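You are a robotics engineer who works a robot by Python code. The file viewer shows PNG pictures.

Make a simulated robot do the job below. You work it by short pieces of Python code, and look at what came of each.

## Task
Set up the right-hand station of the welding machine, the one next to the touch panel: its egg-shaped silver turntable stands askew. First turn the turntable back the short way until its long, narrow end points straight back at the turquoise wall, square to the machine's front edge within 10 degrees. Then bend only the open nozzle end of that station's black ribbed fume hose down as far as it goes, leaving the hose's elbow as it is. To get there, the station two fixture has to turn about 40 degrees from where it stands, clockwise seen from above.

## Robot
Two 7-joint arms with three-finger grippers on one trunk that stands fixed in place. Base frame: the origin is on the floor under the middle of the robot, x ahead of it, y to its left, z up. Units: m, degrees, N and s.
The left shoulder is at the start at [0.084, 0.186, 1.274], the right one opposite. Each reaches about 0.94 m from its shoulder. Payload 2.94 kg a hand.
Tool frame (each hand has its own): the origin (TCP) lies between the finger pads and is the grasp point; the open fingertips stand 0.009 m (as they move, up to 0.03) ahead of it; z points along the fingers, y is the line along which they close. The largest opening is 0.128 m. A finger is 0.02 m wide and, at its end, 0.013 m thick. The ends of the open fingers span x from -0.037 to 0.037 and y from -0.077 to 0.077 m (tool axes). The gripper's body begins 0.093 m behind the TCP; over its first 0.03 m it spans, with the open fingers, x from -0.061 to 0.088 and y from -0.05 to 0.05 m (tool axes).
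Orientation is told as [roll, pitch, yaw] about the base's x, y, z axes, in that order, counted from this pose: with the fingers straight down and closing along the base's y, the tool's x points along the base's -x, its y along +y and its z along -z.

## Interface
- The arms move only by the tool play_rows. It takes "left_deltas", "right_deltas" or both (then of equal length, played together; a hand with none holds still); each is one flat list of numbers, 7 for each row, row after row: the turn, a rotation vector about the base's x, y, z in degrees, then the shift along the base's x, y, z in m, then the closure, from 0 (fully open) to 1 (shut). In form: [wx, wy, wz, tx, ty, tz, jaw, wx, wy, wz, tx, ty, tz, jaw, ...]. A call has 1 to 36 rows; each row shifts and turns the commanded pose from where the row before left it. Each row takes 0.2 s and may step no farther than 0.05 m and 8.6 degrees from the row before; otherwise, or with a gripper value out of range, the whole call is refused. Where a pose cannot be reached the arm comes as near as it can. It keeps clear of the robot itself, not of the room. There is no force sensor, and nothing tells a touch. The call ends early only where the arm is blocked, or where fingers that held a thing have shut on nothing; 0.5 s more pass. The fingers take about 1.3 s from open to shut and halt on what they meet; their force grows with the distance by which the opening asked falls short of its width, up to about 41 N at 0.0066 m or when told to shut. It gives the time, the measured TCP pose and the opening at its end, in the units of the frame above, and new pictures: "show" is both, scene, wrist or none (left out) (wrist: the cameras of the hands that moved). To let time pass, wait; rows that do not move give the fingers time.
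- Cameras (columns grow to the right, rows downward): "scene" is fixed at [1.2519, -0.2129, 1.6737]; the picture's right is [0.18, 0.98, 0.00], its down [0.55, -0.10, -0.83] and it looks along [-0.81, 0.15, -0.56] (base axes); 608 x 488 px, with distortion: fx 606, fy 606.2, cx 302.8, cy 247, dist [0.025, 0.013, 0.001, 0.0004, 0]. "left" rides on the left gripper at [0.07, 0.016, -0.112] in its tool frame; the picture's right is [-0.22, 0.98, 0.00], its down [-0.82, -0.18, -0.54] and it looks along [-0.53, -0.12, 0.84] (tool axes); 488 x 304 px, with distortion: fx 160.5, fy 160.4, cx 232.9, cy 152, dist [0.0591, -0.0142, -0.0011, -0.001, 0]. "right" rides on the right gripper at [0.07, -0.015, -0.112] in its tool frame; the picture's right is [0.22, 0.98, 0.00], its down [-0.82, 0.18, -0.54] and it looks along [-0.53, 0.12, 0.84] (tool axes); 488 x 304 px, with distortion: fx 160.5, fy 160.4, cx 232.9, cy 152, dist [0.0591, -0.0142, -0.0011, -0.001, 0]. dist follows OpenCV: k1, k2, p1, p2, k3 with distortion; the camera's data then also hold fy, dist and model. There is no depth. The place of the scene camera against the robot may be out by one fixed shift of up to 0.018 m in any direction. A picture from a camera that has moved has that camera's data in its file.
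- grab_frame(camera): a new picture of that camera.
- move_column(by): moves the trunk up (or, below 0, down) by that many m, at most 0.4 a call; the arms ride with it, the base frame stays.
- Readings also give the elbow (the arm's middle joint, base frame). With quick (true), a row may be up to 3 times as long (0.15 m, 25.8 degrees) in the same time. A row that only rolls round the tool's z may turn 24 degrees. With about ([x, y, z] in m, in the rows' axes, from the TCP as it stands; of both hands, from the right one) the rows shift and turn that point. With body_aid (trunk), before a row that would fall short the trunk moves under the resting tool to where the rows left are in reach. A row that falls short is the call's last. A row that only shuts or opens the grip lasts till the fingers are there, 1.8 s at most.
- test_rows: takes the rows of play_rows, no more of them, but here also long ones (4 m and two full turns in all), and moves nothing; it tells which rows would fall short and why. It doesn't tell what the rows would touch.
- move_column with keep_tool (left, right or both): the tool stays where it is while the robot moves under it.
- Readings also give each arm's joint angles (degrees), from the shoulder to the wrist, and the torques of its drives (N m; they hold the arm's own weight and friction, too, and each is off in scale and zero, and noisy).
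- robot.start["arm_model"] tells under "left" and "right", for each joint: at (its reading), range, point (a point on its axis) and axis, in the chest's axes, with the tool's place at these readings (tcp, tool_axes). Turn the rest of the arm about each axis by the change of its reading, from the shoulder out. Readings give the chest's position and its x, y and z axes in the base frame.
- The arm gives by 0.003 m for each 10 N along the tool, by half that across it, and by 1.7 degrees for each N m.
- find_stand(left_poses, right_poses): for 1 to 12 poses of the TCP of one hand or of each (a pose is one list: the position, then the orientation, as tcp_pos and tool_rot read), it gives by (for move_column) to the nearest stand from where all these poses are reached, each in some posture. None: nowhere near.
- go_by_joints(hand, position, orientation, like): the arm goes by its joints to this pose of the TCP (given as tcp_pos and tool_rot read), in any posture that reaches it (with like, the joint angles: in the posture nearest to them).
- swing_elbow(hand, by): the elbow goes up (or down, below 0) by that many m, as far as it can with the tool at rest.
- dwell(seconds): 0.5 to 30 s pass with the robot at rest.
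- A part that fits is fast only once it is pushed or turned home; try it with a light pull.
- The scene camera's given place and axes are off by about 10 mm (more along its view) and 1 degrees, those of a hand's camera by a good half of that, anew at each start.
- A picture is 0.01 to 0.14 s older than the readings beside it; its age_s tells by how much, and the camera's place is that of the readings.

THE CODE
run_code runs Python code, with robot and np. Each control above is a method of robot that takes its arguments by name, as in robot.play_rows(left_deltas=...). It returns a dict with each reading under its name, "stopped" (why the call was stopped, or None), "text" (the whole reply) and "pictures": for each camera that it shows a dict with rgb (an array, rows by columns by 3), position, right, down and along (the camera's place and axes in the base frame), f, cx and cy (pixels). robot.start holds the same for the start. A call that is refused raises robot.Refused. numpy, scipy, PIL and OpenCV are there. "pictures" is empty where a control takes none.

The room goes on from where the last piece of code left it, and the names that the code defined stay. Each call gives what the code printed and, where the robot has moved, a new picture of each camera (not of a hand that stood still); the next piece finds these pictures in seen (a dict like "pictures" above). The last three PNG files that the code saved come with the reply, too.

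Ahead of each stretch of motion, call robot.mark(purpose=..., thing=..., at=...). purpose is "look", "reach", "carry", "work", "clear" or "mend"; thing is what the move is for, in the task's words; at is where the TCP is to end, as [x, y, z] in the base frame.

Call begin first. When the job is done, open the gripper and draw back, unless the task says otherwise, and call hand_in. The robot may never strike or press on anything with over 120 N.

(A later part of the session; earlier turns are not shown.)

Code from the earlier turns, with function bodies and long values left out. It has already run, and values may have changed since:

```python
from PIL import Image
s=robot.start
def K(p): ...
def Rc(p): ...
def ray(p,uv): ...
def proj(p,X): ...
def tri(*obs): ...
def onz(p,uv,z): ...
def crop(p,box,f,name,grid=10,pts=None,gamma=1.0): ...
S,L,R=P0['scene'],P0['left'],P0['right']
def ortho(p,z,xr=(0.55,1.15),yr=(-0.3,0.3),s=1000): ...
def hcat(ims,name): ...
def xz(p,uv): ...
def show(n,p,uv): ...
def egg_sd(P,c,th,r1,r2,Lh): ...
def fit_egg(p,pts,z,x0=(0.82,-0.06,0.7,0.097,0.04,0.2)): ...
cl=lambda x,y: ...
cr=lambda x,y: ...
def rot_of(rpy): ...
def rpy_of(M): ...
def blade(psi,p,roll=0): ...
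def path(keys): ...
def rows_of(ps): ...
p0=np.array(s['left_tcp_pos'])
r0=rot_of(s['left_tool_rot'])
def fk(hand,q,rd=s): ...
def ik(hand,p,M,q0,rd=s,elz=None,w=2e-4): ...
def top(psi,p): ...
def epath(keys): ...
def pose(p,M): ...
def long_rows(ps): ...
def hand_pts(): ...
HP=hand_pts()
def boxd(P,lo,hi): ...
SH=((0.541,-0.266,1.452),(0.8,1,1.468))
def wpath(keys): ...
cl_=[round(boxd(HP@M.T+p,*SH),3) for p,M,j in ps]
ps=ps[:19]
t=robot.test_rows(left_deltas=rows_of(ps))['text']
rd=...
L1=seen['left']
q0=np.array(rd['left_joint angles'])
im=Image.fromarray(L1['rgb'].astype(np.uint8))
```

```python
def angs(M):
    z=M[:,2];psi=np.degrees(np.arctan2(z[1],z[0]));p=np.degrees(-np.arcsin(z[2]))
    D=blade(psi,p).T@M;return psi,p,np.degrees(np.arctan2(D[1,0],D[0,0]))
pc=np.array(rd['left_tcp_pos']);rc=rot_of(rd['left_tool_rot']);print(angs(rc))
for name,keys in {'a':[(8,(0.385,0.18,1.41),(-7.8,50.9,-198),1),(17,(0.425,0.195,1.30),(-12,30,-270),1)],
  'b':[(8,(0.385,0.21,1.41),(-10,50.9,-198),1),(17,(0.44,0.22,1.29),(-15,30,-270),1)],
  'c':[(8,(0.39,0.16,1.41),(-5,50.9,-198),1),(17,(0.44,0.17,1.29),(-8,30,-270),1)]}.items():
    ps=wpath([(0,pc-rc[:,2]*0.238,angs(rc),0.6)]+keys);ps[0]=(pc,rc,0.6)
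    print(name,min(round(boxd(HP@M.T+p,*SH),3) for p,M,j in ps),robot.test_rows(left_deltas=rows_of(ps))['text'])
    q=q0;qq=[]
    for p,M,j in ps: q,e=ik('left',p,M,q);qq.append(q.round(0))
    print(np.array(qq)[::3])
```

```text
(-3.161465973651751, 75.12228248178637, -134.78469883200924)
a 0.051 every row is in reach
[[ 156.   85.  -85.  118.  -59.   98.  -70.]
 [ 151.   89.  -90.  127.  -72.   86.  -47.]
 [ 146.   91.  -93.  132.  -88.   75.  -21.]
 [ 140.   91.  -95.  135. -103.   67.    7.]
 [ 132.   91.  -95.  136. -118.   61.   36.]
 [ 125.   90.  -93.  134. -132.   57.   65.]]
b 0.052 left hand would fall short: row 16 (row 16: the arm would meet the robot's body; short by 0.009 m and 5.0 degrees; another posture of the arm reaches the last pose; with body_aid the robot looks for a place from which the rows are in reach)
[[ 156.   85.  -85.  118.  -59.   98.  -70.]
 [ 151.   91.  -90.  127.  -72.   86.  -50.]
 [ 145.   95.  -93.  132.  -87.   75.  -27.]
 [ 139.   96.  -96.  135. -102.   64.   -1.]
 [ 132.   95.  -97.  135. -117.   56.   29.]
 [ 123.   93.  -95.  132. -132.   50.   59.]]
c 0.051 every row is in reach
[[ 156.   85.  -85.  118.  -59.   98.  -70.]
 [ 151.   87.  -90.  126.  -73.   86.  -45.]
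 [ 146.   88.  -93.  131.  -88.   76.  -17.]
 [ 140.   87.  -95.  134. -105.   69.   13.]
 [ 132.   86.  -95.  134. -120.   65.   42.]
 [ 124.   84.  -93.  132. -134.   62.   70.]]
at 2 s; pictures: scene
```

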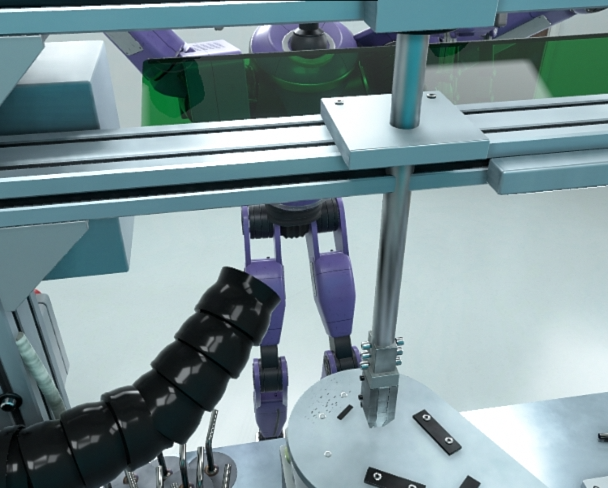

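```python
ps=wpath([(0,pc-rc[:,2]*0.238,angs(rc),0.6),(8,(0.39,0.165,1.41),(-6,50.9,-198),1),(17,(0.44,0.175,1.295),(-9,30,-270),1)]);ps[0]=(pc,rc,0.6)
t=robot.test_rows(left_deltas=rows_of(ps))['text'];print(t)
if t.startswith('every'):
    robot.mark(purpose='reach',thing='egg-shaped silver turntable',at=[float(x) for x in ps[-1][0]])
    rd=robot.play_rows(left_deltas=rows_of(ps));print(rd['text']);Lcmd=ps[-1]
```

```text
every row is in reach
t: 2.4
left_tcp_pos: [0.43, 0.1528, 1.3438]
left_tool_rot: [-10.6, -10.5, 42.6]
left_finger_gap: 0.0442
left_joint angles: [155.5, 85.0, -85.5, 118.0, -58.9, 98.0, -70.7]
left_joint torques: [13.5, -3.62, 8.02, -6.82, -0.25, -0.11, 0.1]
left_elbow: [0.2405, 0.4525, 1.4703]
right_tcp_pos: [0.3312, -0.2478, 1.4549]
right_tool_rot: [0.0, -0.1, 0.0]
right_finger_gap: 0.1282
right_joint angles: [32.4, 140.1, 34.1, 93.8, -31.1, 115.2, -140.0]
right_joint torques: [8.3, 8.7, 5.31, -7.17, -0.07, -0.19, -0.13]
right_elbow: [0.0966, -0.4237, 1.527]
left joints allow a turn about the tool's z of: [0.0, -240.0]
trunk travel left (down, up): [-0.456, 0.091]
chest position: [0.0402, 0.0003, 1.2509]
chest axes: [[0.9167, 0.0001, -0.3995], [0.0, 1.0, 0.0001], [0.3995, -0.0001, 0.9167]]
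stopped in row 1 (left hand): the arm was blocked (arm near the robot's body); the commanded pose is now the measured one
at 2 s; pictures: scene, left
```

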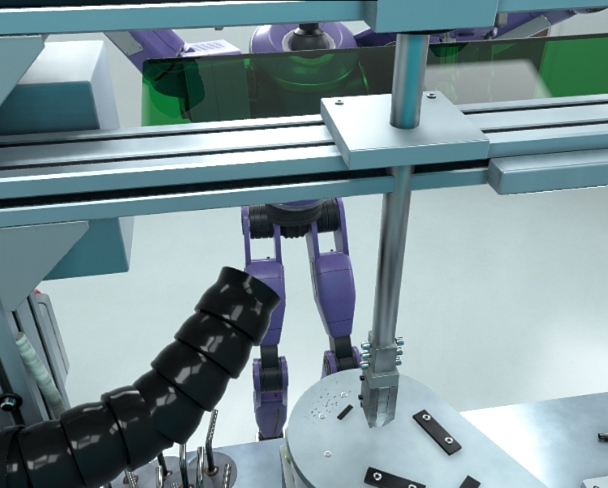

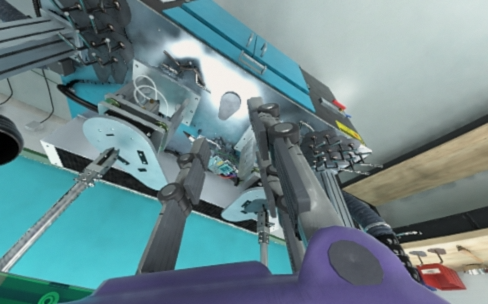

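```python
pc=np.array(rd['left_tcp_pos']);rc=rot_of(rd['left_tool_rot'])
ps=wpath([(0,pc-rc[:,2]*0.238,angs(rc),0.66),(3,(0.385,0.215,1.53),(-5,67,-158),0.85),(9,(0.39,0.235,1.40),(-10,50,-205),1),(17,(0.44,0.19,1.295),(-10,30,-270),1)]);ps[0]=(pc,rc,0.66)
print([round(boxd(HP@M.T+p,*SH),3) for p,M,j in ps])
t=robot.test_rows(left_deltas=rows_of(ps))['text'];print(t)
if t.startswith('every'):
    robot.mark(purpose='reach',thing='egg-shaped silver turntable',at=[float(x) for x in ps[-1][0]])
    rd=robot.play_rows(left_deltas=rows_of(ps));print(rd['text']);Lcmd=ps[-1]
```

```text
[0.053, 0.043, 0.037, 0.039, 0.042, 0.053, 0.065, 0.074, 0.074, 0.071, 0.068, 0.067, 0.069, 0.073, 0.08, 0.088, 0.098, 0.108]
left hand would fall short: row 17 (row 17: the arm would meet the robot's body; short by 0.018 m and 8.0 degrees; another posture of the arm reaches the last pose; with body_aid the robot looks for a place from which the rows are in reach)
at 2 s; pictures: scene
```

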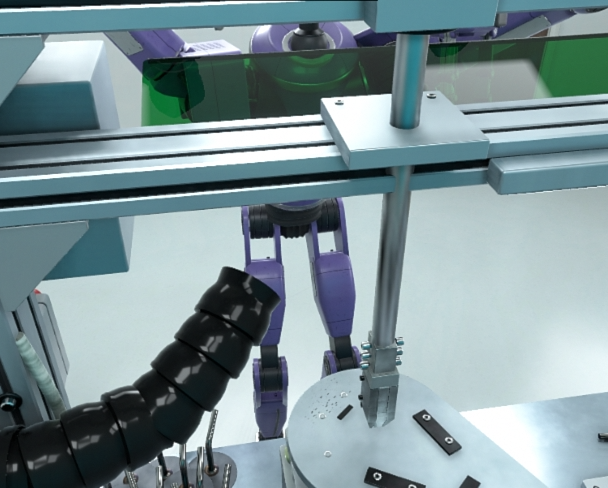

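```python
ps=ps[:16]
robot.mark(purpose='reach',thing='egg-shaped silver turntable',at=[float(x) for x in ps[-1][0]])
rd=robot.play_rows(left_deltas=rows_of(ps));print(rd['text']);Lcmd=ps[-1];print(Lcmd[0],rpy_of(Lcmd[1]))
```

```text
t: 2.9
left_tcp_pos: [0.43, 0.1527, 1.3438]
left_tool_rot: [-10.6, -10.5, 42.6]
left_finger_gap: 0.035
left_joint angles: [155.5, 85.0, -85.5, 118.0, -58.9, 98.0, -70.7]
left_joint torques: [14.37, -3.51, 7.5, -6.85, -0.32, -0.16, 0.11]
left_elbow: [0.2405, 0.4525, 1.4703]
right_tcp_pos: [0.3312, -0.2478, 1.4549]
right_tool_rot: [0.0, -0.1, 0.0]
right_finger_gap: 0.1282
right_joint angles: [32.4, 140.1, 34.1, 93.8, -31.1, 115.1, -140.0]
right_joint torques: [7.83, 8.79, 4.84, -7.31, -0.01, -0.17, -0.13]
right_elbow: [0.0966, -0.4237, 1.527]
left joints allow a turn about the tool's z of: [0.0, -240.0]
trunk travel left (down, up): [-0.456, 0.091]
chest position: [0.0402, 0.0003, 1.2509]
chest axes: [[0.9167, 0.0, -0.3995], [0.0, 1.0, 0.0001], [0.3995, -0.0001, 0.9167]]
stopped in row 1 (left hand): the arm was blocked (arm near the robot's body); the commanded pose is now the measured one
[0.6142 0.1753 1.178 ] [-21.7835  51.8528 143.0618]
at 3 s; pictures: scene, left
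```

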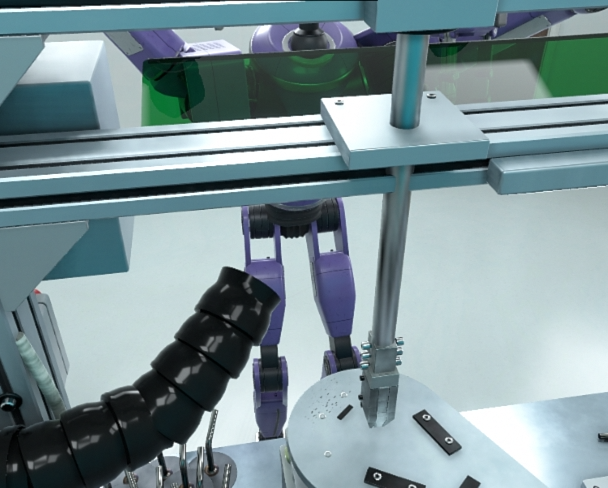

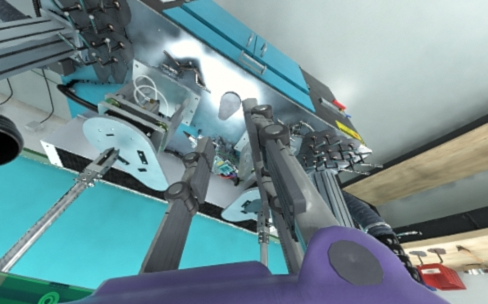

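```python
for elz in (1.45,1.42,1.38,1.34,1.3,1.25):
    q,e=ik('left',pc,rc,q0,elz=elz);print(elz,q.round(0),round(e,4),fk('left',q)[2][3])
robot.mark(purpose='reach',thing='egg-shaped silver turntable',at=[float(x) for x in pc])
try:
    rd=robot.swing_elbow(hand='left',by=-0.12);print(rd['text'])
except robot.Refused as ex: print('refused',ex)
```

```text
1.45 [145.  84. -73. 118. -60. 102. -68.] 0.0 [0.2616 0.4519 1.4518]
1.42 [132.  81. -56. 118. -63. 109. -64.] 0.0 [0.2912 0.4482 1.4236]
1.38 [123.  76. -43. 117. -65. 115. -61.] 0.0002 [0.3191 0.4393 1.3968]
1.34 [123.  76. -43. 117. -65. 115. -61.] 0.0007 [0.3193 0.4395 1.3961]
1.3 [122.  76. -42. 117. -65. 115. -61.] 0.0012 [0.3194 0.4397 1.3954]
1.25 [122.  76. -42. 117. -65. 115. -61.] 0.0019 [0.3197 0.44   1.3945]
t: 3.4
left_tcp_pos: [0.43, 0.1527, 1.3438]
left_tool_rot: [-10.6, -10.5, 42.6]
left_finger_gap: 0.035
left_joint angles: [155.5, 85.0, -85.5, 118.0, -58.9, 98.0, -70.7]
left_joint torques: [14.8, -3.19, 7.45, -6.72, -0.21, -0.13, 0.06]
left_elbow: [0.2405, 0.4525, 1.4703]
left hand out of reach, approached as far as the arm can: row 1
right_tcp_pos: [0.3312, -0.2477, 1.455]
right_tool_rot: [0.0, -0.1, 0.0]
right_finger_gap: 0.1282
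right_joint angles: [32.4, 140.1, 34.1, 93.8, -31.1, 115.1, -140.0]
right_joint torques: [8.02, 8.83, 4.78, -7.43, 0.0, -0.13, -0.11]
right_elbow: [0.0966, -0.4237, 1.527]
trunk travel left (down, up): [-0.456, 0.091]
chest position: [0.0402, 0.0004, 1.2509]
chest axes: [[0.9167, 0.0, -0.3995], [0.0, 1.0, 0.0], [0.3995, 0.0, 0.9167]]
at 3 s; pictures: scene
```

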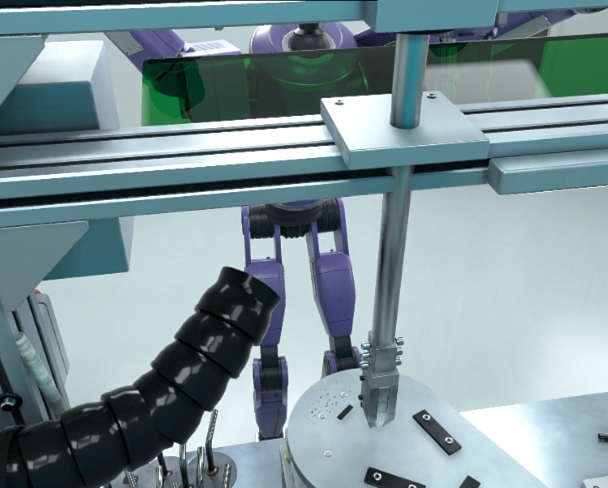

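```python
def tst(w,d,j=0.73):
    t=robot.test_rows(left_deltas=[*map(float,w),*map(float,d),j])['text']
    return 'ok' if t.startswith('every') else t[t.find('(row'):][:90]
for ax in range(3):
    for m in (-0.05,-0.02,-0.008,0.008,0.02,0.05):
        d=np.zeros(3);d[ax]=m;print('shift',d,tst((0,0,0),d))
for ax in range(3):
    for m in (-20,-8,-4,4,8,20):
        print('rot tool',ax,m,tst(rc[:,ax]*m,(0,0,0)))
```

```text
shift [-0.05  0.    0.  ] ok
shift [-0.02  0.    0.  ] ok
shift [-0.008  0.     0.   ] ok
shift [0.008 0.    0.   ] ok
shift [0.02 0.   0.  ] ok
shift [0.05 0.   0.  ] ok
shift [ 0.   -0.05  0.  ] ok
shift [ 0.   -0.02  0.  ] ok
shift [ 0.    -0.008  0.   ] ok
shift [0.    0.008 0.   ] ok
shift [0.   0.02 0.  ] ok
shift [0.   0.05 0.  ] ok
shift [ 0.    0.   -0.05] ok
shift [ 0.    0.   -0.02] ok
shift [ 0.     0.    -0.008] ok
shift [0.    0.    0.008] ok
shift [0.   0.   0.02] ok
shift [0.   0.   0.05] ok
rot tool 0 -20 ok
rot tool 0 -8 ok
rot tool 0 -4 ok
rot tool 0 4 ok
rot tool 0 8 ok
rot tool 0 20 ok
rot tool 1 -20 ok
rot tool 1 -8 ok
rot tool 1 -4 ok
rot tool 1 4 ok
rot tool 1 8 ok
rot tool 1 20 ok
rot tool 2 -20 ok
rot tool 2 -8 ok
rot tool 2 -4 ok
rot tool 2 4 ok
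rot tool 2 8 ok
rot tool 2 20 ok
at 3 s; pictures: scene
```

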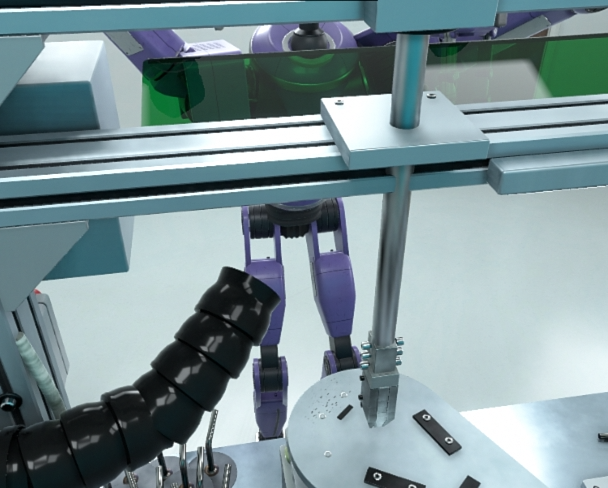

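```python
psA=wpath([(0,p0-r0[:,2]*0.238,(0,90,-90),0),(7,(0.365,0.16,1.55),(-3.6,71.7,-145),0.5),(15,(0.375,0.175,1.405),(-7.8,50.9,-207.4),1),(23,(0.425,0.195,1.30),(-12,30,-270),1)])
q=np.array(s['left_joint angles'])
for i,(p,M,j) in enumerate(psA[:11]): q,e=ik('left',p,M,q);print(i,q.round(1))
print(rd.keys())
for tp,M in [((0.60,0.17,1.16),top(-10,28)),((0.60,0.17,1.12),top(-10,28)),((0.61,0.17,1.17),top(-10,20))]:
  print(tp)
  for elz in (1.05,1.15,1.25,1.35,1.42):
    q1,e=ik('left',np.array(tp),M,np.array([70,50,-50,120,-140,50,90.]),elz=elz)
    c=[]
    for u in np.linspace(0,1,21):
        p,B,pts=fk('left',q0+(q1-q0)*u); c.append(boxd(HP@B.T+p,*SH))
    print('  ',elz,q1.round(0),round(e,4),fk('left',q1)[2][3],round(min(c),3))
```

```text
0 [ 153.8   70.8  -83.5   88.9  -50.9  115.  -120.9]
1 [ 154.7   74.   -84.4   95.3  -51.5  111.4 -111.8]
2 [ 155.5   76.8  -85.2  101.2  -52.3  108.1 -102.8]
3 [156.3  79.5 -85.9 106.6 -53.5 105.  -93.9]
4 [157.   81.8 -86.7 111.5 -55.1 102.  -85.1]
5 [157.3  83.8 -87.5 115.7 -57.1  99.  -76.6]
6 [157.3  85.4 -88.4 119.2 -59.7  96.1 -68.4]
7 [156.8  86.6 -89.4 122.  -62.8  93.  -60.5]
8 [155.9  87.6 -90.6 124.3 -66.4  89.8 -52.6]
9 [154.8  88.5 -91.8 126.6 -70.3  86.5 -44.5]
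10 [153.5  89.2 -93.  128.8 -74.5  83.2 -36.1]
dict_keys(['stopped', 'text', 't', 'left_tcp_pos', 'left_tool_rot', 'left_finger_gap', 'left_joint angles', 'left_joint torques', 'left_elbow', 'left hand out of reach, approached as far as the arm can', 'right_tcp_pos', 'right_tool_rot', 'right_finger_gap', 'right_joint angles', 'right_joint torques', 'right_elbow', 'trunk travel left (down, up)', 'chest position', 'chest axes', 'pictures'])
(0.6, 0.17, 1.16)
   1.05 [  52.   51.   -6.  137. -148.   89.   41.] 0.0 [0.2774 0.4356 1.0526] 0.033
   1.15 [  58.   70.  -19.  137. -144.   78.   58.] 0.0 [0.2669 0.4954 1.1513] 0.034
   1.25 [  72.   84.  -41.  138. -144.   67.   73.] 0.0 [0.2584 0.5152 1.2503] 0.034
   1.35 [ 110.   92.  -85.  139. -149.   58.   88.] 0.0 [0.2536 0.505  1.3447] 0.029
   1.42 [ 143.   89. -125.  138. -155.   52.  102.] 0.0001 [0.2535 0.4799 1.4119] 0.022
(0.6, 0.17, 1.12)
   1.05 [  47.   54.  -11.  137. -152.   82.   45.] 0.0 [0.2515 0.4546 1.0521] 0.032
   1.15 [  55.   72.  -25.  137. -150.   72.   62.] 0.0 [0.2537 0.5031 1.1511] 0.032
   1.25 [  73.   85.  -50.  138. -152.   64.   79.] 0.0 [0.2582 0.5153 1.2497] 0.032
   1.35 [ 112.   90.  -96.  139. -159.   57.   96.] 0.0 [0.2661 0.4983 1.344 ] 0.032
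   1.42 [ 136.   86. -125.  138. -164.   54.  108.] 0.0008 [0.273  0.4745 1.3981] 0.028
(0.61, 0.17, 1.17)
   1.05 [  49.   53.   -8.  137. -155.   79.   43.] 0.0 [0.2603 0.4485 1.0522] 0.031
   1.15 [  55.   71.  -21.  138. -154.   71.   62.] 0.0 [0.2558 0.5019 1.1511] 0.031
   1.25 [  72.   85.  -44.  139. -157.   63.   79.] 0.0 [0.2537 0.5177 1.2499] 0.031
   1.35 [ 110.   92.  -90.  139. -163.   58.   97.] 0.0 [0.2554 0.5043 1.3439] 0.027
   1.42 [ 120.   91. -101.  139. -164.   57.  100.] 0.0025 [0.2561 0.4986 1.3619] 0.024
at 3 s; pictures: none, as the robot has not moved
```

```python
tp=np.array([0.595,0.17,1.17]);M=top(-10,26)
q1,e=ik('left',tp,M,np.array([70,50,-50,120,-140,50,90.]),elz=1.16);print(q1,e)
robot.mark(purpose='reach',thing='egg-shaped silver turntable',at=[float(x) for x in tp])
try:
    rd=robot.go_by_joints(hand='left',position=[float(x) for x in tp],orientation=[float(x) for x in rpy_of(M)],like=[float(x) for x in q1]);print(rd['text'])
except robot.Refused as ex: print('refused',ex)
```

```text
[  57.6204   71.7187  -19.2451  138.6385 -145.1524   76.4016   59.8235] 2.1984983261821778e-05
refused it found no way there; nothing moved
at 3 s; pictures: scene
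```

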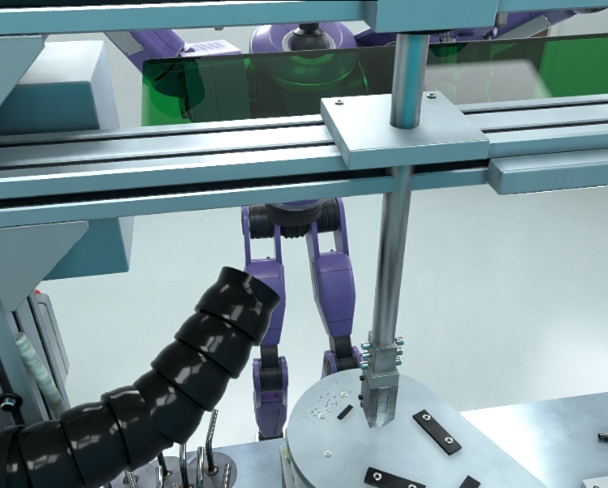

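```python
a=robot.grab_frame(camera='scene')['pictures']['scene'];b=robot.grab_frame(camera='right')['pictures']['right']
crop(a,(220,0,608,130),4,'a.png',grid=0,gamma=0.6)
crop(S,(220,0,608,130),4,'b.png',grid=0,gamma=0.6)
crop(b,(0,0,488,304),3,'c.png',grid=0)
print(proj(a,fk('left',q0)[2]))
```

```text
[[360.1015  84.4872]
 [393.0334  70.8803]
 [444.2568  47.7419]
 [582.8472 -24.2084]
 [559.4766 -48.5781]
 [455.3505 -79.9161]
 [452.9314 -34.7573]]
at 3 s; pictures: a.png, b.png, c.png
```

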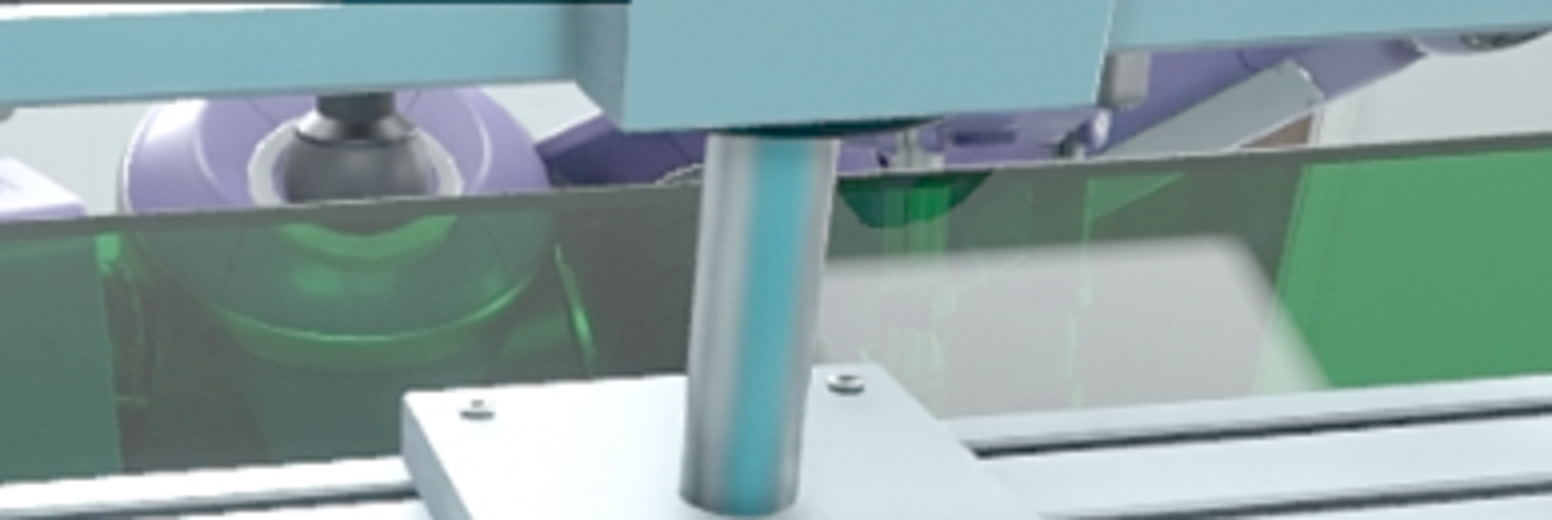

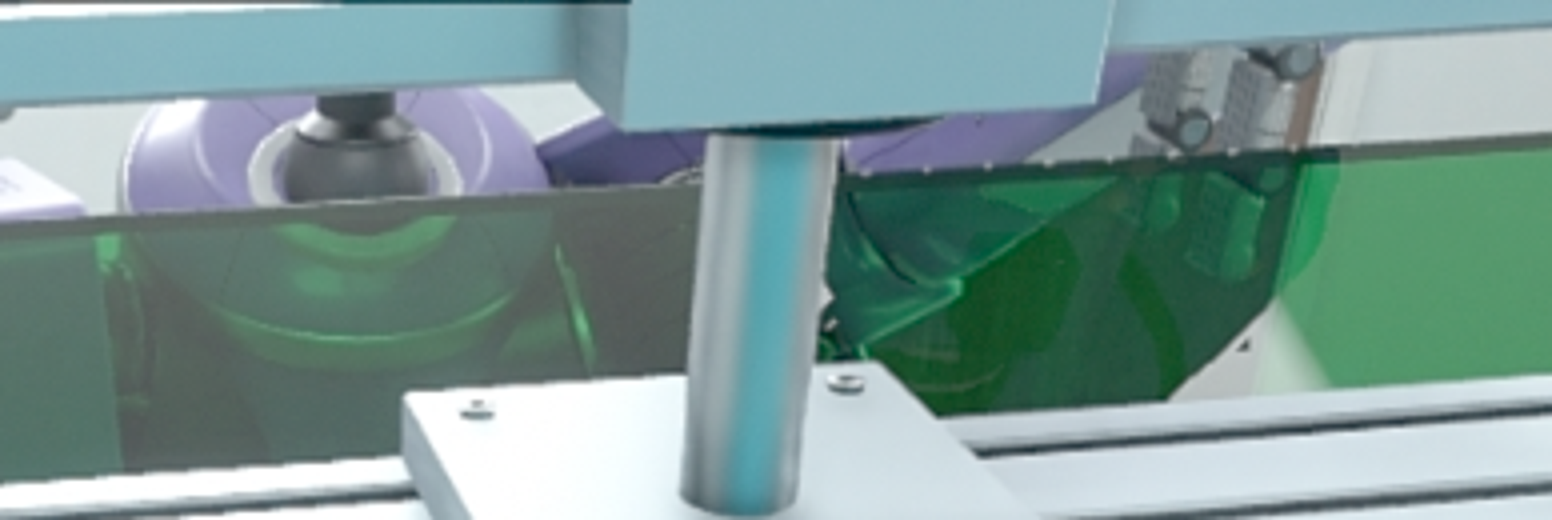

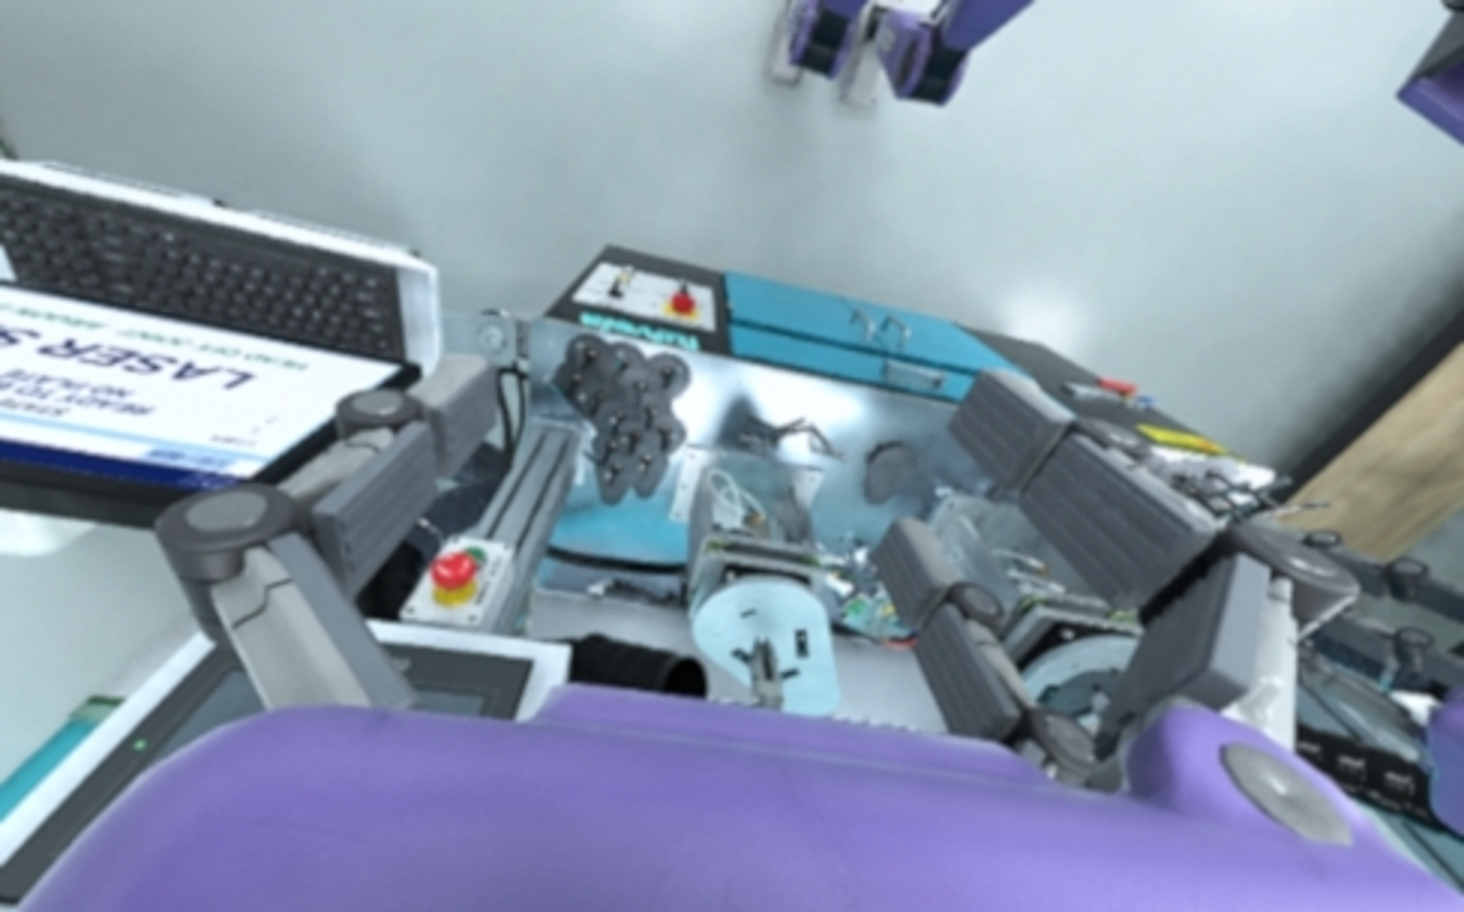

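```python
def jtest(hand,qs,rd_=None):
    rd_=rd_ or rd
    pp=[(np.array(rd_[hand+'_tcp_pos']),rot_of(rd_[hand+'_tool_rot']),0.73)]+[(*fk(hand,q,rd_)[:2],0.73) for q in qs]
    try: return robot.test_rows(**{hand+'_deltas':long_rows(pp)})['text']
    except robot.Refused as ex: return 'refused '+str(ex)
for j2 in (0,20,40,60,140):
    qa=q0.copy();qa[1]=j2;qa[3]=25;qa[0]=160;qa[5]=50
    qs=[q0+(qa-q0)*u for u in np.linspace(0,1,11)[1:]]
    for j1 in range(155,55,-5):
        qb=qa.copy();qb[0]=j1;qs.append(qb)
    print(j2,jtest('left',qs)[:230])
print('row 11 = j1 155, each row -5')
```

```text
0 left hand would fall short: row 7, 8, 9, 10, 11, 12, 13, 14, 15, 16, 17, 18, 19, 20, 21, 22, 23, 24, 25, 26, 27, 28, 29, 30 (row 7: the arm would meet the robot's body; short by 0.067 m and 6.0 degrees; another posture of the arm 
20 left hand would fall short: row 8, 9, 10, 11, 12, 13, 14, 15, 16, 17, 18, 19, 20, 21, 22, 23, 24, 25, 26, 27, 28, 29, 30 (row 8: the arm would meet the robot's body; short by 0.017 m and 2.0 degrees; another posture of the arm rea
40 left hand would fall short: row 11, 12, 13, 14, 15, 16, 17, 18, 19, 20, 21, 22, 23, 24, 25, 26, 27, 28, 29, 30 (row 11: the arm would meet the robot's body; short by 0.018 m and 1.0 degrees; another posture of the arm reaches the 
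60 left hand would fall short: row 11, 13, 14, 15, 16, 17, 18, 19, 20, 21, 22, 23, 24, 25, 26, 27, 28, 29, 30 (row 11: the arm would meet the robot's body; short by 0.012 m and 1.0 degrees; another posture of the arm reaches the last
140 left hand would fall short: row 12, 15, 18, 19, 20, 21, 22, 23, 24, 25, 26, 27, 28, 29, 30 (row 12: the arm would meet the robot's body; short by 0.016 m and 5.0 degrees; another posture of the arm reaches the last pose; with body
row 11 = j1 155, each row -5
at 3 s; pictures: scene
```

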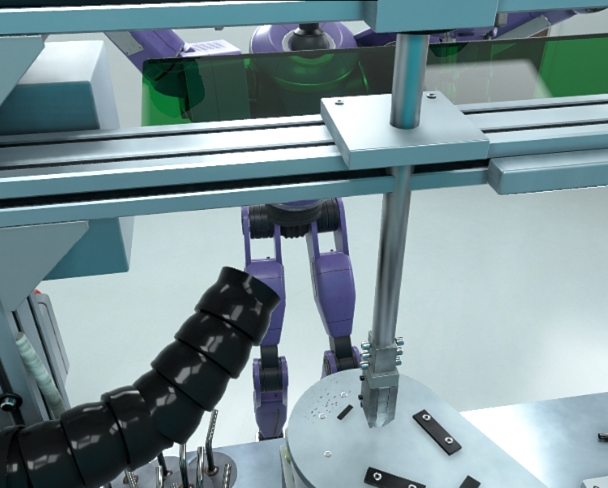

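```python
pR=np.array(rd['right_tcp_pos']);rR=rot_of(rd['right_tool_rot']);qR=np.array(rd['right_joint angles'])
ps=wpath([(0,pR-rR[:,2]*0.238,(0,90,-90),0),(6,(0.355,-0.24,1.55),(5,72,-58),0.4),(12,(0.39,-0.17,1.41),(10,54,-27),0.8),(19,(0.48,-0.02,1.32),(15,38,0),1)]);ps[0]=(pR,rR,0)
ps2=ps+epath([(0,ps[-1][0],(15,38,0),1),(7,(0.85,0.10,1.125),(10,40,0),1),(14,(0.93,0.052,1.125),(-12,40,0),1)])[1:]
q=qR
for i,(p,M,j) in enumerate(ps2):
    q,e=ik('right',p,M,q);print(i,p.round(3),q.round(0),round(e,4),fk('right',q)[2][3].round(3),round(boxd(HP@M.T+p,*SH),3))
print(robot.test_rows(right_deltas=rows_of(ps2))['text'])
for p,a in [((0.85,0.10,1.125),(10,40,0)),((0.93,0.052,1.125),(-12,40,0)),((0.91,0.058,1.125),(-5,35,0)),((0.91,0.058,1.125),(0,25,0)),((0.79,0.02,1.125),(-20,0,0)),((0.76,-0.18,1.33),(0,0,0))]:
    print(p,a,robot.find_stand(right_poses=[pose(p,blade(*a))])['text'])
```

```text
0 [ 0.331 -0.248  1.455] [  32.  140.   34.   94.  -31.  115. -140.] 0.0 [ 0.096 -0.424  1.527] 0.169
1 [ 0.347 -0.247  1.431] [  33.  138.   32.   98.  -34.  110. -135.] 0.0 [ 0.096 -0.433  1.519] 0.147
2 [ 0.363 -0.246  1.408] [  34.  136.   31.  103.  -37.  104. -130.] 0.0 [ 0.097 -0.441  1.512] 0.126
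3 [ 0.379 -0.244  1.386] [  34.  135.   29.  107.  -40.   99. -125.] 0.0 [ 0.098 -0.448  1.505] 0.108
4 [ 0.395 -0.241  1.365] [  34.  134.   27.  110.  -43.   93. -119.] 0.0 [ 0.1   -0.454  1.499] 0.092
5 [ 0.412 -0.238  1.344] [  34.  133.   26.  114.  -47.   88. -114.] 0.0 [ 0.103 -0.458  1.495] 0.079
6 [ 0.428 -0.234  1.324] [  33.  132.   24.  117.  -50.   82. -108.] 0.0 [ 0.106 -0.461  1.492] 0.068
7 [ 0.445 -0.227  1.303] [  32.  133.   23.  119.  -53.   76. -102.] 0.0 [ 0.11  -0.46   1.492] 0.063
8 [ 0.461 -0.215  1.283] [ 29. 134.  22. 122. -57.  68. -95.] 0.0 [ 0.115 -0.454  1.497] 0.06
9 [ 0.477 -0.2    1.263] [ 26. 136.  22. 124. -60.  60. -87.] 0.0 [ 0.123 -0.442  1.507] 0.061
10 [ 0.494 -0.183  1.245] [ 22. 140.  22. 126. -64.  52. -79.] 0.0 [ 0.133 -0.424  1.52 ] 0.062
11 [ 0.511 -0.165  1.229] [ 18. 144.  22. 127. -68.  44. -69.] 0.0 [ 0.145 -0.401  1.534] 0.065
12 [ 0.528 -0.146  1.217] [ 13. 147.  25. 127. -75.  39. -57.] 0.0 [ 0.164 -0.385  1.538] 0.067
13 [ 0.544 -0.127  1.207] [  5. 147.  32. 126. -84.  39. -45.] 0.0 [ 0.191 -0.382  1.529] 0.072
14 [ 0.561 -0.105  1.197] [ -4. 147.  40. 125. -93.  41. -35.] 0.0 [ 0.221 -0.38   1.515] 0.079
15 [ 0.579 -0.082  1.189] [ -15.  147.   51.  122. -101.   45.  -26.] 0.0 [ 0.254 -0.38   1.491] 0.087
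16 [ 0.599 -0.057  1.182] [ -31.  147.   68.  119. -110.   52.  -21.] 0.0 [ 0.292 -0.384  1.449] 0.096
17 [ 0.619 -0.03   1.177] [ -52.  147.   90.  117. -118.   61.  -22.] 0.0124 [ 0.323 -0.397  1.383] 0.094
18 [ 0.64  -0.001  1.174] [ -54.  147.   90.  116. -122.   56.  -17.] 0.0375 [ 0.325 -0.399  1.376] 0.092
19 [0.661 0.029 1.173] [ -56.  147.   90.  115. -126.   51.  -13.] 0.0643 [ 0.326 -0.401  1.371] 0.087
20 [0.695 0.046 1.163] [ -58.  147.   90.  111. -127.   47.  -15.] 0.0935 [ 0.328 -0.403  1.362] 0.077
21 [0.728 0.062 1.153] [ -59.  147.   90.  109. -127.   43.  -16.] 0.1218 [ 0.329 -0.405  1.356] 0.081
22 [0.758 0.075 1.144] [ -61.  147.   90.  107. -128.   40.  -17.] 0.1484 [ 0.33  -0.406  1.35 ] 0.089
23 [0.785 0.086 1.136] [ -62.  147.   90.  105. -128.   38.  -18.] 0.1725 [ 0.33  -0.407  1.346] 0.096
24 [0.81  0.093 1.13 ] [ -63.  147.   90.  103. -128.   36.  -19.] 0.1935 [ 0.331 -0.408  1.343] 0.101
25 [0.832 0.098 1.126] [ -63.  147.   90.  102. -128.   35.  -19.] 0.2106 [ 0.331 -0.409  1.34 ] 0.104
26 [0.85  0.1   1.125] [ -64.  147.   90.  100. -127.   34.  -20.] 0.2234 [ 0.331 -0.409  1.339] 0.105
27 [0.866 0.099 1.125] [ -64.  147.   90.  100. -128.   35.  -18.] 0.2363 [ 0.331 -0.409  1.339] 0.105
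28 [0.881 0.097 1.125] [ -64.  147.   90.   99. -129.   35.  -16.] 0.2478 [ 0.331 -0.409  1.339] 0.105
29 [0.895 0.092 1.125] [ -64.  147.   90.   98. -129.   36.  -15.] 0.2575 [ 0.331 -0.409  1.339] 0.105
30 [0.907 0.086 1.125] [ -64.  147.   90.   97. -130.   37.  -13.] 0.2652 [ 0.331 -0.409  1.339] 0.105
31 [0.917 0.077 1.125] [ -64.  147.   90.   97. -130.   38.  -11.] 0.2704 [ 0.331 -0.409  1.338] 0.105
32 [0.925 0.066 1.125] [ -64.  147.   90.   96. -130.   39.  -10.] 0.2729 [ 0.331 -0.409  1.338] 0.105
33 [0.93  0.052 1.125] [ -64.  147.   90.   95. -131.   41.   -8.] 0.2723 [ 0.331 -0.409  1.338] 0.105
right hand would fall short: row 17, 18, 19, 20, 21, 22, 23, 24, 25, 26, 27, 28, 29, 30, 31 (row 17: joint 2 at its end (1 is at the shoulder); short by 0.019 m and 2.0 degrees; no clear posture reaches the last pose from here; it does with the tool turned by [9.0, -24.0, 16.0] degrees about the base axes; with body_aid the robot looks for a place from which the rows are in reach)
(0.85, 0.1, 1.125) (10, 40, 0) by: 0.0
(0.93, 0.052, 1.125) (-12, 40, 0) by: None
(0.91, 0.058, 1.125) (-5, 35, 0) by: None
(0.91, 0.058, 1.125) (0, 25, 0) by: None
(0.79, 0.02, 1.125) (-20, 0, 0) by: -0.1
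(0.76, -0.18, 1.33) (0, 0, 0) by: 0.0
at 3 s; pictures: scene
```

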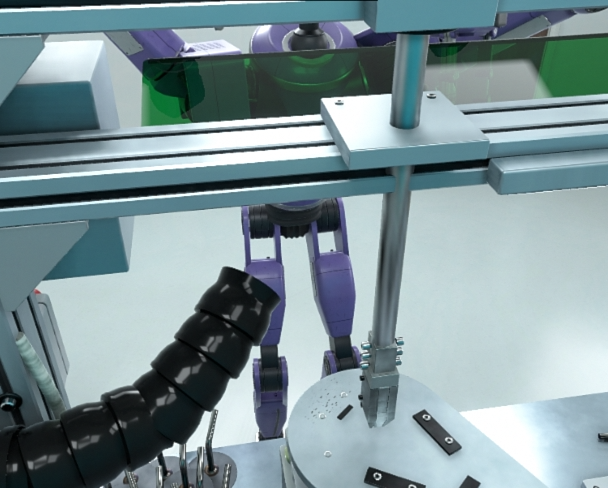

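```python
for j2 in (10,30):
    qa=qR.copy();qa[3]=20;qa[5]=40
    qb=qa.copy();qb[1]=j2+20;qb[0]=40
    qs=[qR+(qa-qR)*u for u in (0.33,0.66,1)]+[qa+(qb-qa)*u for u in np.linspace(0,1,9)[1:]]
    for j1 in [55,70,85,95]+list(range(100,160,5)):
        qc=qb.copy();qc[0]=j1;qc[1]=j2;qs.append(qc)
    print(j2,jtest('right',qs)[:230],'row 16 = 100, +5')
def reach(p,a):
    t=robot.test_rows(right_deltas=long_rows([(pR,rR,0),(np.array(p),blade(*a),1)]))['text'];return t[t.find('degrees;')+8:][:130] if not t.startswith('every') else t
for p,a in [((0.85,0.10,1.125),(10,40,0)),((0.91,0.058,1.125),(-5,35,0)),((0.91,0.058,1.125),(0,40,0)),((0.91,0.058,1.125),(0,25,0)),((0.93,0.052,1.125),(0,25,0)),((0.90,0.06,1.125),(-5,40,0)),((0.79,0.02,1.125),(-20,0,0)),((0.79,0.02,1.125),(-5,0,0))]:
    q,e=ik('right',np.array(p),blade(*a),np.array([90,20,-30,50,-140,40,-20.]),elz=1.18)
    print(p,a,q.round(0),round(e,4),reach(p,a))
```

```text
10 refused row 25 goes too far row 16 = 100, +5
30 right hand would fall short: row 15, 16, 17, 18, 19, 20, 21, 22, 23, 24, 25, 26, 27 (row 15: the arm would meet the robot's body; short by 0.024 m and 2.0 degrees; no clear posture reaches the last pose from here; with body_aid th row 16 = 100, +5
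(0.85, 0.1, 1.125) (10, 40, 0) [  99.   20.  -40.   60. -153.   70.  -50.] 0.0  another posture of the arm reaches the last pose; with body_aid the robot looks for a place from which the rows are in reach)
(0.91, 0.058, 1.125) (-5, 35, 0) [ 105.   14.  -40.   39. -164.   63.  -40.] 0.0004  no clear posture reaches the last pose from here; it does with the tool turned by [5.0, -11.0, 9.0] degrees about the base axes; 
(0.91, 0.058, 1.125) (0, 40, 0) [ 105.   12.  -29.   36. -164.   64.  -53.] 0.0007  no clear posture reaches the last pose from here; it does with the tool turned by [7.0, -11.0, 8.0] degrees about the base axes; 
(0.91, 0.058, 1.125) (0, 25, 0) [ 101.   22.  -54.   52. -164.   56.  -28.] 0.0001  another posture of the arm reaches the last pose; with body_aid the robot looks for a place from which the rows are in reach)
(0.93, 0.052, 1.125) (0, 25, 0) [ 102.   19.  -52.   44. -164.   52.  -32.] 0.0002  no clear posture reaches the last pose from here; it does with the tool turned by [4.0, -11.0, 10.0] degrees about the base axes;
(0.9, 0.06, 1.125) (-5, 40, 0) [ 105.   12.  -34.   37. -164.   67.  -45.] 0.0006  no clear posture reaches the last pose from here; it does with the tool turned by [6.0, -11.0, 8.0] degrees about the base axes; 
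(0.79, 0.02, 1.125) (-20, 0, 0) [ 119.   27. -108.   80. -164.   93.   31.] 0.0011  another posture of the arm reaches the last pose; with body_aid the robot looks for a place from which the rows are in reach)
(0.79, 0.02, 1.125) (-5, 0, 0) [ 131.   29. -128.   90. -164.   79.   48.] 0.0026  another posture of the arm reaches the last pose; with body_aid the robot looks for a place from which the rows are in reach)
at 3 s; pictures: scene
```

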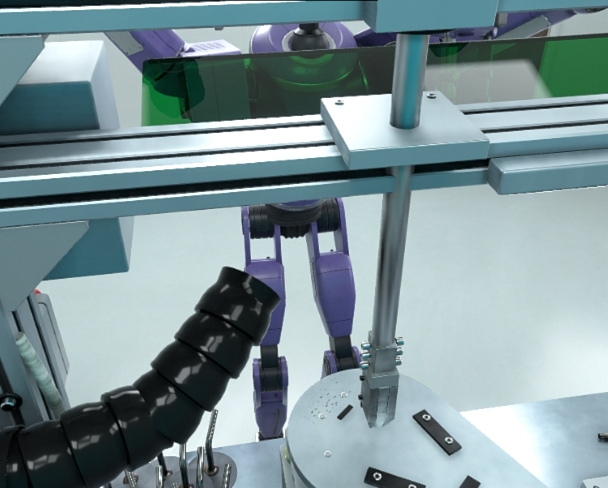

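```python
C=np.array([0.815,-0.058,1.125])
def arc_pose(az,roll,rad=0.105,dpsi=0,p=0):
    a=np.radians(az);return C+rad*np.array([np.cos(a),np.sin(a),0]),blade(az-180+dpsi,p,roll)
for roll in (0,180):
  for seed in ([55,45,-30,100,-150,40,-20.],[55,45,-30,100,0,-40,150. if roll==0 else -30]):
    q=np.array(seed);print(roll)
    for az,rad in [(205,0.19),(205,0.105),(185,0.105),(165,0.105)]:
        q,e=ik('right',*arc_pose(az,roll,rad),q,elz=1.03 if rad>0.15 else None);print('  ',az,q.round(0),round(e,4),fk('right',q)[2][3].round(3))
print('bolt L',tri((L,(210.3,176.5)),(L1,(148,133.7))))
print('small',tri((L,(188.3,193.0)),(L1,(109.4,134.3)),(S,(344.6,411.8))))
print('box corners',onz(L,(212,172.5),1.065),onz(L1,(153,129.5),1.065),onz(R,(241,187.5),1.06),onz(R,(269,192.5),1.06),onz(L,(179,177.5),1.065))
print('bolts',onz(L,(210.3,176.5),1.09),onz(L1,(148,133.7),1.09),onz(R,(243,191.5),1.085))
```

```text
0
   205 [  35.   47.   -9.  126. -164.   32.  -57.] 0.001 [ 0.189 -0.438  0.993]
   205 [  47.   41.  -15.  112. -164.   31.  -60.] 0.0 [ 0.257 -0.39   0.992]
   185 [  48.  -23.   22.  114. -164.   41. -131.] 0.0349 [ 0.197 -0.031  0.94 ]
   165 [  45.  -23.   17.  102. -164.   12. -135.] 0.1175 [ 0.183 -0.032  0.934]
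0
   205 [ 37.  55. -16. 126.   5. -31. 141.] 0.0 [ 0.198 -0.468  1.031]
   205 [ 50.  49. -23. 112.   6. -29. 138.] 0.0 [ 0.267 -0.424  1.03 ]
   185 [ 52.  29. -24. 116. -22. -56. 140.] 0.0 [ 0.283 -0.316  0.966]
   165 [ 59.  14. -30. 105. -46. -76. 145.] 0.0 [ 0.311 -0.209  0.962]
180
   205 [  35.   47.   -9.  126. -164.   32.  123.] 0.0009 [ 0.189 -0.437  0.992]
   205 [  47.   41.  -15.  112. -164.   31.  120.] 0.0 [ 0.257 -0.39   0.992]
   185 [  48.  -23.   22.  114. -164.   41.   49.] 0.0349 [ 0.197 -0.031  0.94 ]
   165 [  45.  -23.   17.  102. -164.   12.   45.] 0.1176 [ 0.183 -0.032  0.934]
180
   205 [ 37.  55. -16. 126.   5. -31. -39.] 0.0 [ 0.198 -0.468  1.031]
   205 [ 50.  49. -23. 112.   6. -29. -42.] 0.0 [ 0.267 -0.424  1.03 ]
   185 [ 52.  29. -24. 116. -22. -56. -40.] 0.0 [ 0.283 -0.316  0.966]
   165 [ 59.  14. -30. 105. -46. -76. -35.] 0.0 [ 0.311 -0.209  0.962]
bolt L (array([ 0.7541, -0.0011,  1.0968]), [0.0011, 0.0011])
small (array([ 0.7926, -0.0865,  1.1231]), [0.0056, 0.0011, 0.0066])
box corners [ 0.7629 -0.0021  1.065 ] [0.7633 0.0007 1.065 ] [ 0.753  -0.1162  1.06  ] [0.7558 0.0134 1.06  ] [ 0.7592 -0.1317  1.065 ]
bolts [ 0.76   -0.0048  1.09  ] [ 0.7617 -0.0024  1.09  ] [ 0.7497 -0.1094  1.085 ]
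at 3 s; pictures: none, as the robot has not moved
```

```python
OB={'shield':SH,'panel':((0.61,-0.65,1.315),(0.76,-0.285,1.56)),'estop':((0.635,-0.47,1.1),(0.8,-0.36,1.32)),'monitor':((0.43,-1.1,0.85),(0.72,-0.53,1.35)),'table':((0.55,-0.45,0),(1.3,0.9,0.85)),'pins':((0.56,-0.42,0.8),(0.9,-0.17,1.0)),'hose':((0.70,-0.36,1.17),(0.92,-0.135,1.33)),'lefthand':((0.28,0.06,1.3),(0.5,0.25,1.65)),'tt':((0.715,-0.16,0.8),(1.05,0.11,1.135)),'beam':((0.72,-0.5,1.39),(0.85,1,1.5))}
def clear(p,B): 
    P=HP@B.T+p; d={k:boxd(P,*v) for k,v in OB.items()};k=min(d,key=d.get);return k,round(d[k],3)
for roll,j7 in ((0,140),(180,-40)):
  for rad,elz in ((0.2,1.03),):
    tp,M=arc_pose(200,roll,rad)
    q1,e=ik('right',tp,M,np.array([40,55,-16,120,0,-35,j7]),elz=elz);print(roll,tp,q1.round(0),e)
    for u in np.linspace(0,1,11):
        p,B,pts=fk('right',qR+(q1-qR)*u);dl=(tp-pR)/np.linalg.norm(tp-pR)
        print('  ',p.round(3),B[:,2].round(2),B[:,0].round(2),'elb',pts[3].round(2),'dev',round(np.linalg.norm(np.cross(p-pR,dl)),3),clear(p,B))
```

```text
0 [ 0.6271 -0.1264  1.125 ] [ 38.  55. -20. 130.  -7. -41. 150.] 1.3027824719424145e-05
   [ 0.33  -0.247  1.456] [ 0.  0. -1.] [-1. -0. -0.] elb [ 0.09 -0.42  1.53] dev 0.001 ('shield', 0.171)
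   [ 0.378 -0.234  1.419] [ 0.07  0.3  -0.95] [-0.87  0.49  0.09] elb [ 0.11 -0.46  1.49] dev 0.011 ('shield', 0.091)
   [ 0.424 -0.216  1.392] [ 0.14  0.57 -0.81] [-0.5   0.75  0.43] elb [ 0.12 -0.5   1.45] dev 0.027 ('shield', 0.035)
   [ 0.467 -0.2    1.374] [ 0.22  0.77 -0.6 ] [0.01 0.62 0.79] elb [ 0.13 -0.52  1.4 ] dev 0.048 ('shield', 0.005)
   [ 0.508 -0.188  1.361] [ 0.32  0.88 -0.36] [0.51 0.16 0.85] elb [ 0.14 -0.54  1.34] dev 0.069 ('shield', 0.014)
   [ 0.546 -0.182  1.346] [ 0.43  0.9  -0.12] [ 0.82 -0.33  0.47] elb [ 0.16 -0.55  1.29] dev 0.087 ('panel', 0.008)
   [ 0.582 -0.181  1.323] [0.55 0.83 0.07] [ 0.83 -0.53 -0.19] elb [ 0.17 -0.55  1.23] dev 0.098 ('panel', -0.002)
   [ 0.611 -0.179  1.289] [0.68 0.71 0.19] [ 0.54 -0.3  -0.79] elb [ 0.18 -0.54  1.18] dev 0.098 ('hose', 0.006)
   [ 0.631 -0.172  1.242] [0.79 0.57 0.21] [ 0.1   0.22 -0.97] elb [ 0.19 -0.52  1.13] dev 0.084 ('hose', -0.009)
   [ 0.637 -0.156  1.186] [0.89 0.44 0.14] [-0.25  0.72 -0.64] elb [ 0.2  -0.5   1.07] dev 0.051 ('hose', 0.02)
   [ 0.627 -0.126  1.125] [ 0.94  0.34 -0.  ] [-0.34  0.94 -0.  ] elb [ 0.2  -0.46  1.03] dev 0.0 ('hose', 0.032)
180 [ 0.6271 -0.1264  1.125 ] [ 38.  55. -20. 131.  -7. -41. -30.] 1.3014961407319462e-05
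   [ 0.33  -0.247  1.456] [ 0.  0. -1.] [-1. -0. -0.] elb [ 0.09 -0.42  1.53] dev 0.001 ('shield', 0.171)
   [ 0.378 -0.234  1.419] [ 0.07  0.3  -0.95] [-0.98  0.21 -0.01] elb [ 0.11 -0.46  1.49] dev 0.011 ('shield', 0.112)
   [ 0.424 -0.216  1.392] [ 0.14  0.57 -0.81] [-0.91  0.4   0.12] elb [ 0.12 -0.5   1.45] dev 0.027 ('shield', 0.054)
   [ 0.467 -0.199  1.374] [ 0.22  0.77 -0.6 ] [-0.78  0.51  0.36] elb [ 0.13 -0.52  1.4 ] dev 0.048 ('shield', 0.01)
   [ 0.508 -0.188  1.361] [ 0.32  0.88 -0.36] [-0.61  0.48  0.64] elb [ 0.14 -0.54  1.34] dev 0.069 ('shield', 0.003)
   [ 0.546 -0.182  1.346] [ 0.43  0.9  -0.12] [-0.38  0.3   0.87] elb [ 0.16 -0.55  1.29] dev 0.087 ('panel', 0.012)
   [ 0.582 -0.181  1.323] [0.55 0.83 0.07] [-0.14  0.    0.99] elb [ 0.17 -0.55  1.23] dev 0.098 ('panel', 0.008)
   [ 0.611 -0.179  1.289] [0.68 0.71 0.19] [ 0.09 -0.34  0.94] elb [ 0.18 -0.54  1.18] dev 0.099 ('hose', 0.003)
   [ 0.631 -0.172  1.242] [0.79 0.57 0.21] [ 0.27 -0.64  0.72] elb [ 0.19 -0.52  1.13] dev 0.084 ('hose', -0.011)
   [ 0.637 -0.156  1.186] [0.89 0.44 0.14] [ 0.36 -0.85  0.38] elb [ 0.2  -0.5   1.07] dev 0.051 ('hose', 0.023)
   [ 0.627 -0.126  1.125] [ 0.94  0.34 -0.  ] [ 0.34 -0.94  0.  ] elb [ 0.21 -0.46  1.03] dev 0.0 ('hose', 0.032)
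at 3 s; pictures: none, as the robot has not moved
```

```python
def jpath_clear(qa,qb,n=31):
    res=[];dev=0;pa=fk('right',qa)[0];pb=fk('right',qb)[0];dl=(pb-pa)/np.linalg.norm(pb-pa)
    for u in np.linspace(0,1,n):
        p,B,pts=fk('right',qa+(qb-qa)*u);res.append(clear(p,B));dev=max(dev,np.linalg.norm(np.cross(p-pa,dl)))
    return min(res,key=lambda r:r[1]),round(dev,3)
for tp,psi in [((0.55,-0.15,1.11),20),((0.53,-0.15,1.11),25),((0.52,-0.15,1.10),30),((0.50,-0.15,1.10),30),((0.52,-0.12,1.08),25),((0.52,-0.18,1.10),25)]:
    for elz in (0.97,1.03):
        q1,e=ik('right',np.array(tp),blade(psi,0,0),np.array([30,50,-16,130,0,-35,150]),elz=elz)
        print(tp,psi,elz,q1.round(0),round(e,4),fk('right',q1)[2][3].round(2),jpath_clear(qR,q1))
```

```text
(0.55, -0.15, 1.11) 20 0.97 [ 20.  45.  -7. 141.   1. -38. 131.] 0.0 [ 0.1  -0.44  0.97] (('shield', 0.014), 0.091)
(0.55, -0.15, 1.11) 20 1.03 [ 23.  57. -15. 141. -13. -40. 153.] 0.0 [ 0.13 -0.49  1.03] (('shield', 0.009), 0.081)
(0.53, -0.15, 1.11) 25 0.97 [ 16.  44.  -2. 142.  13. -33. 121.] 0.0 [ 0.08 -0.45  0.97] (('shield', 0.022), 0.091)
(0.53, -0.15, 1.11) 25 1.03 [ 17.  57.  -9. 142.  -5. -32. 147.] 0.0 [ 0.1  -0.49  1.03] (('shield', 0.018), 0.075)
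(0.52, -0.15, 1.1) 30 0.97 [ 13.  44.   1. 141.  28. -27. 108.] 0.0001 [ 0.06 -0.45  0.97] (('pins', 0.015), 0.097)
(0.52, -0.15, 1.1) 30 1.03 [ 13.  57.  -6. 141.   3. -23. 139.] 0.0 [ 0.07 -0.5   1.03] (('pins', 0.015), 0.072)
(0.5, -0.15, 1.1) 30 0.97 [  9.  43.   2. 143.  28. -27. 107.] 0.0001 [ 0.04 -0.45  0.97] (('pins', 0.022), 0.093)
(0.5, -0.15, 1.1) 30 1.03 [  9.  56.  -4. 143.   2. -23. 139.] 0.0 [ 0.05 -0.5   1.03] (('pins', 0.022), 0.07)
(0.52, -0.12, 1.08) 25 0.97 [ 16.  45. -12. 142.  -4. -32. 133.] 0.0 [ 0.08 -0.44  0.97] (('pins', 0.024), 0.076)
(0.52, -0.12, 1.08) 25 1.03 [ 20.  58. -21. 142. -22. -35. 159.] 0.0 [ 0.11 -0.49  1.03] (('shield', 0.019), 0.069)
(0.52, -0.18, 1.1) 25 0.97 [ 10.  43.   4. 141.  23. -28. 112.] 0.0001 [ 0.04 -0.45  0.97] (('pins', 0.015), 0.096)
(0.52, -0.18, 1.1) 25 1.03 [  9.  56.  -2. 141.  -1. -25. 142.] 0.0 [ 0.05 -0.5   1.03] (('pins', 0.015), 0.079)
at 3 s; pictures: none, as the robot has not moved
```

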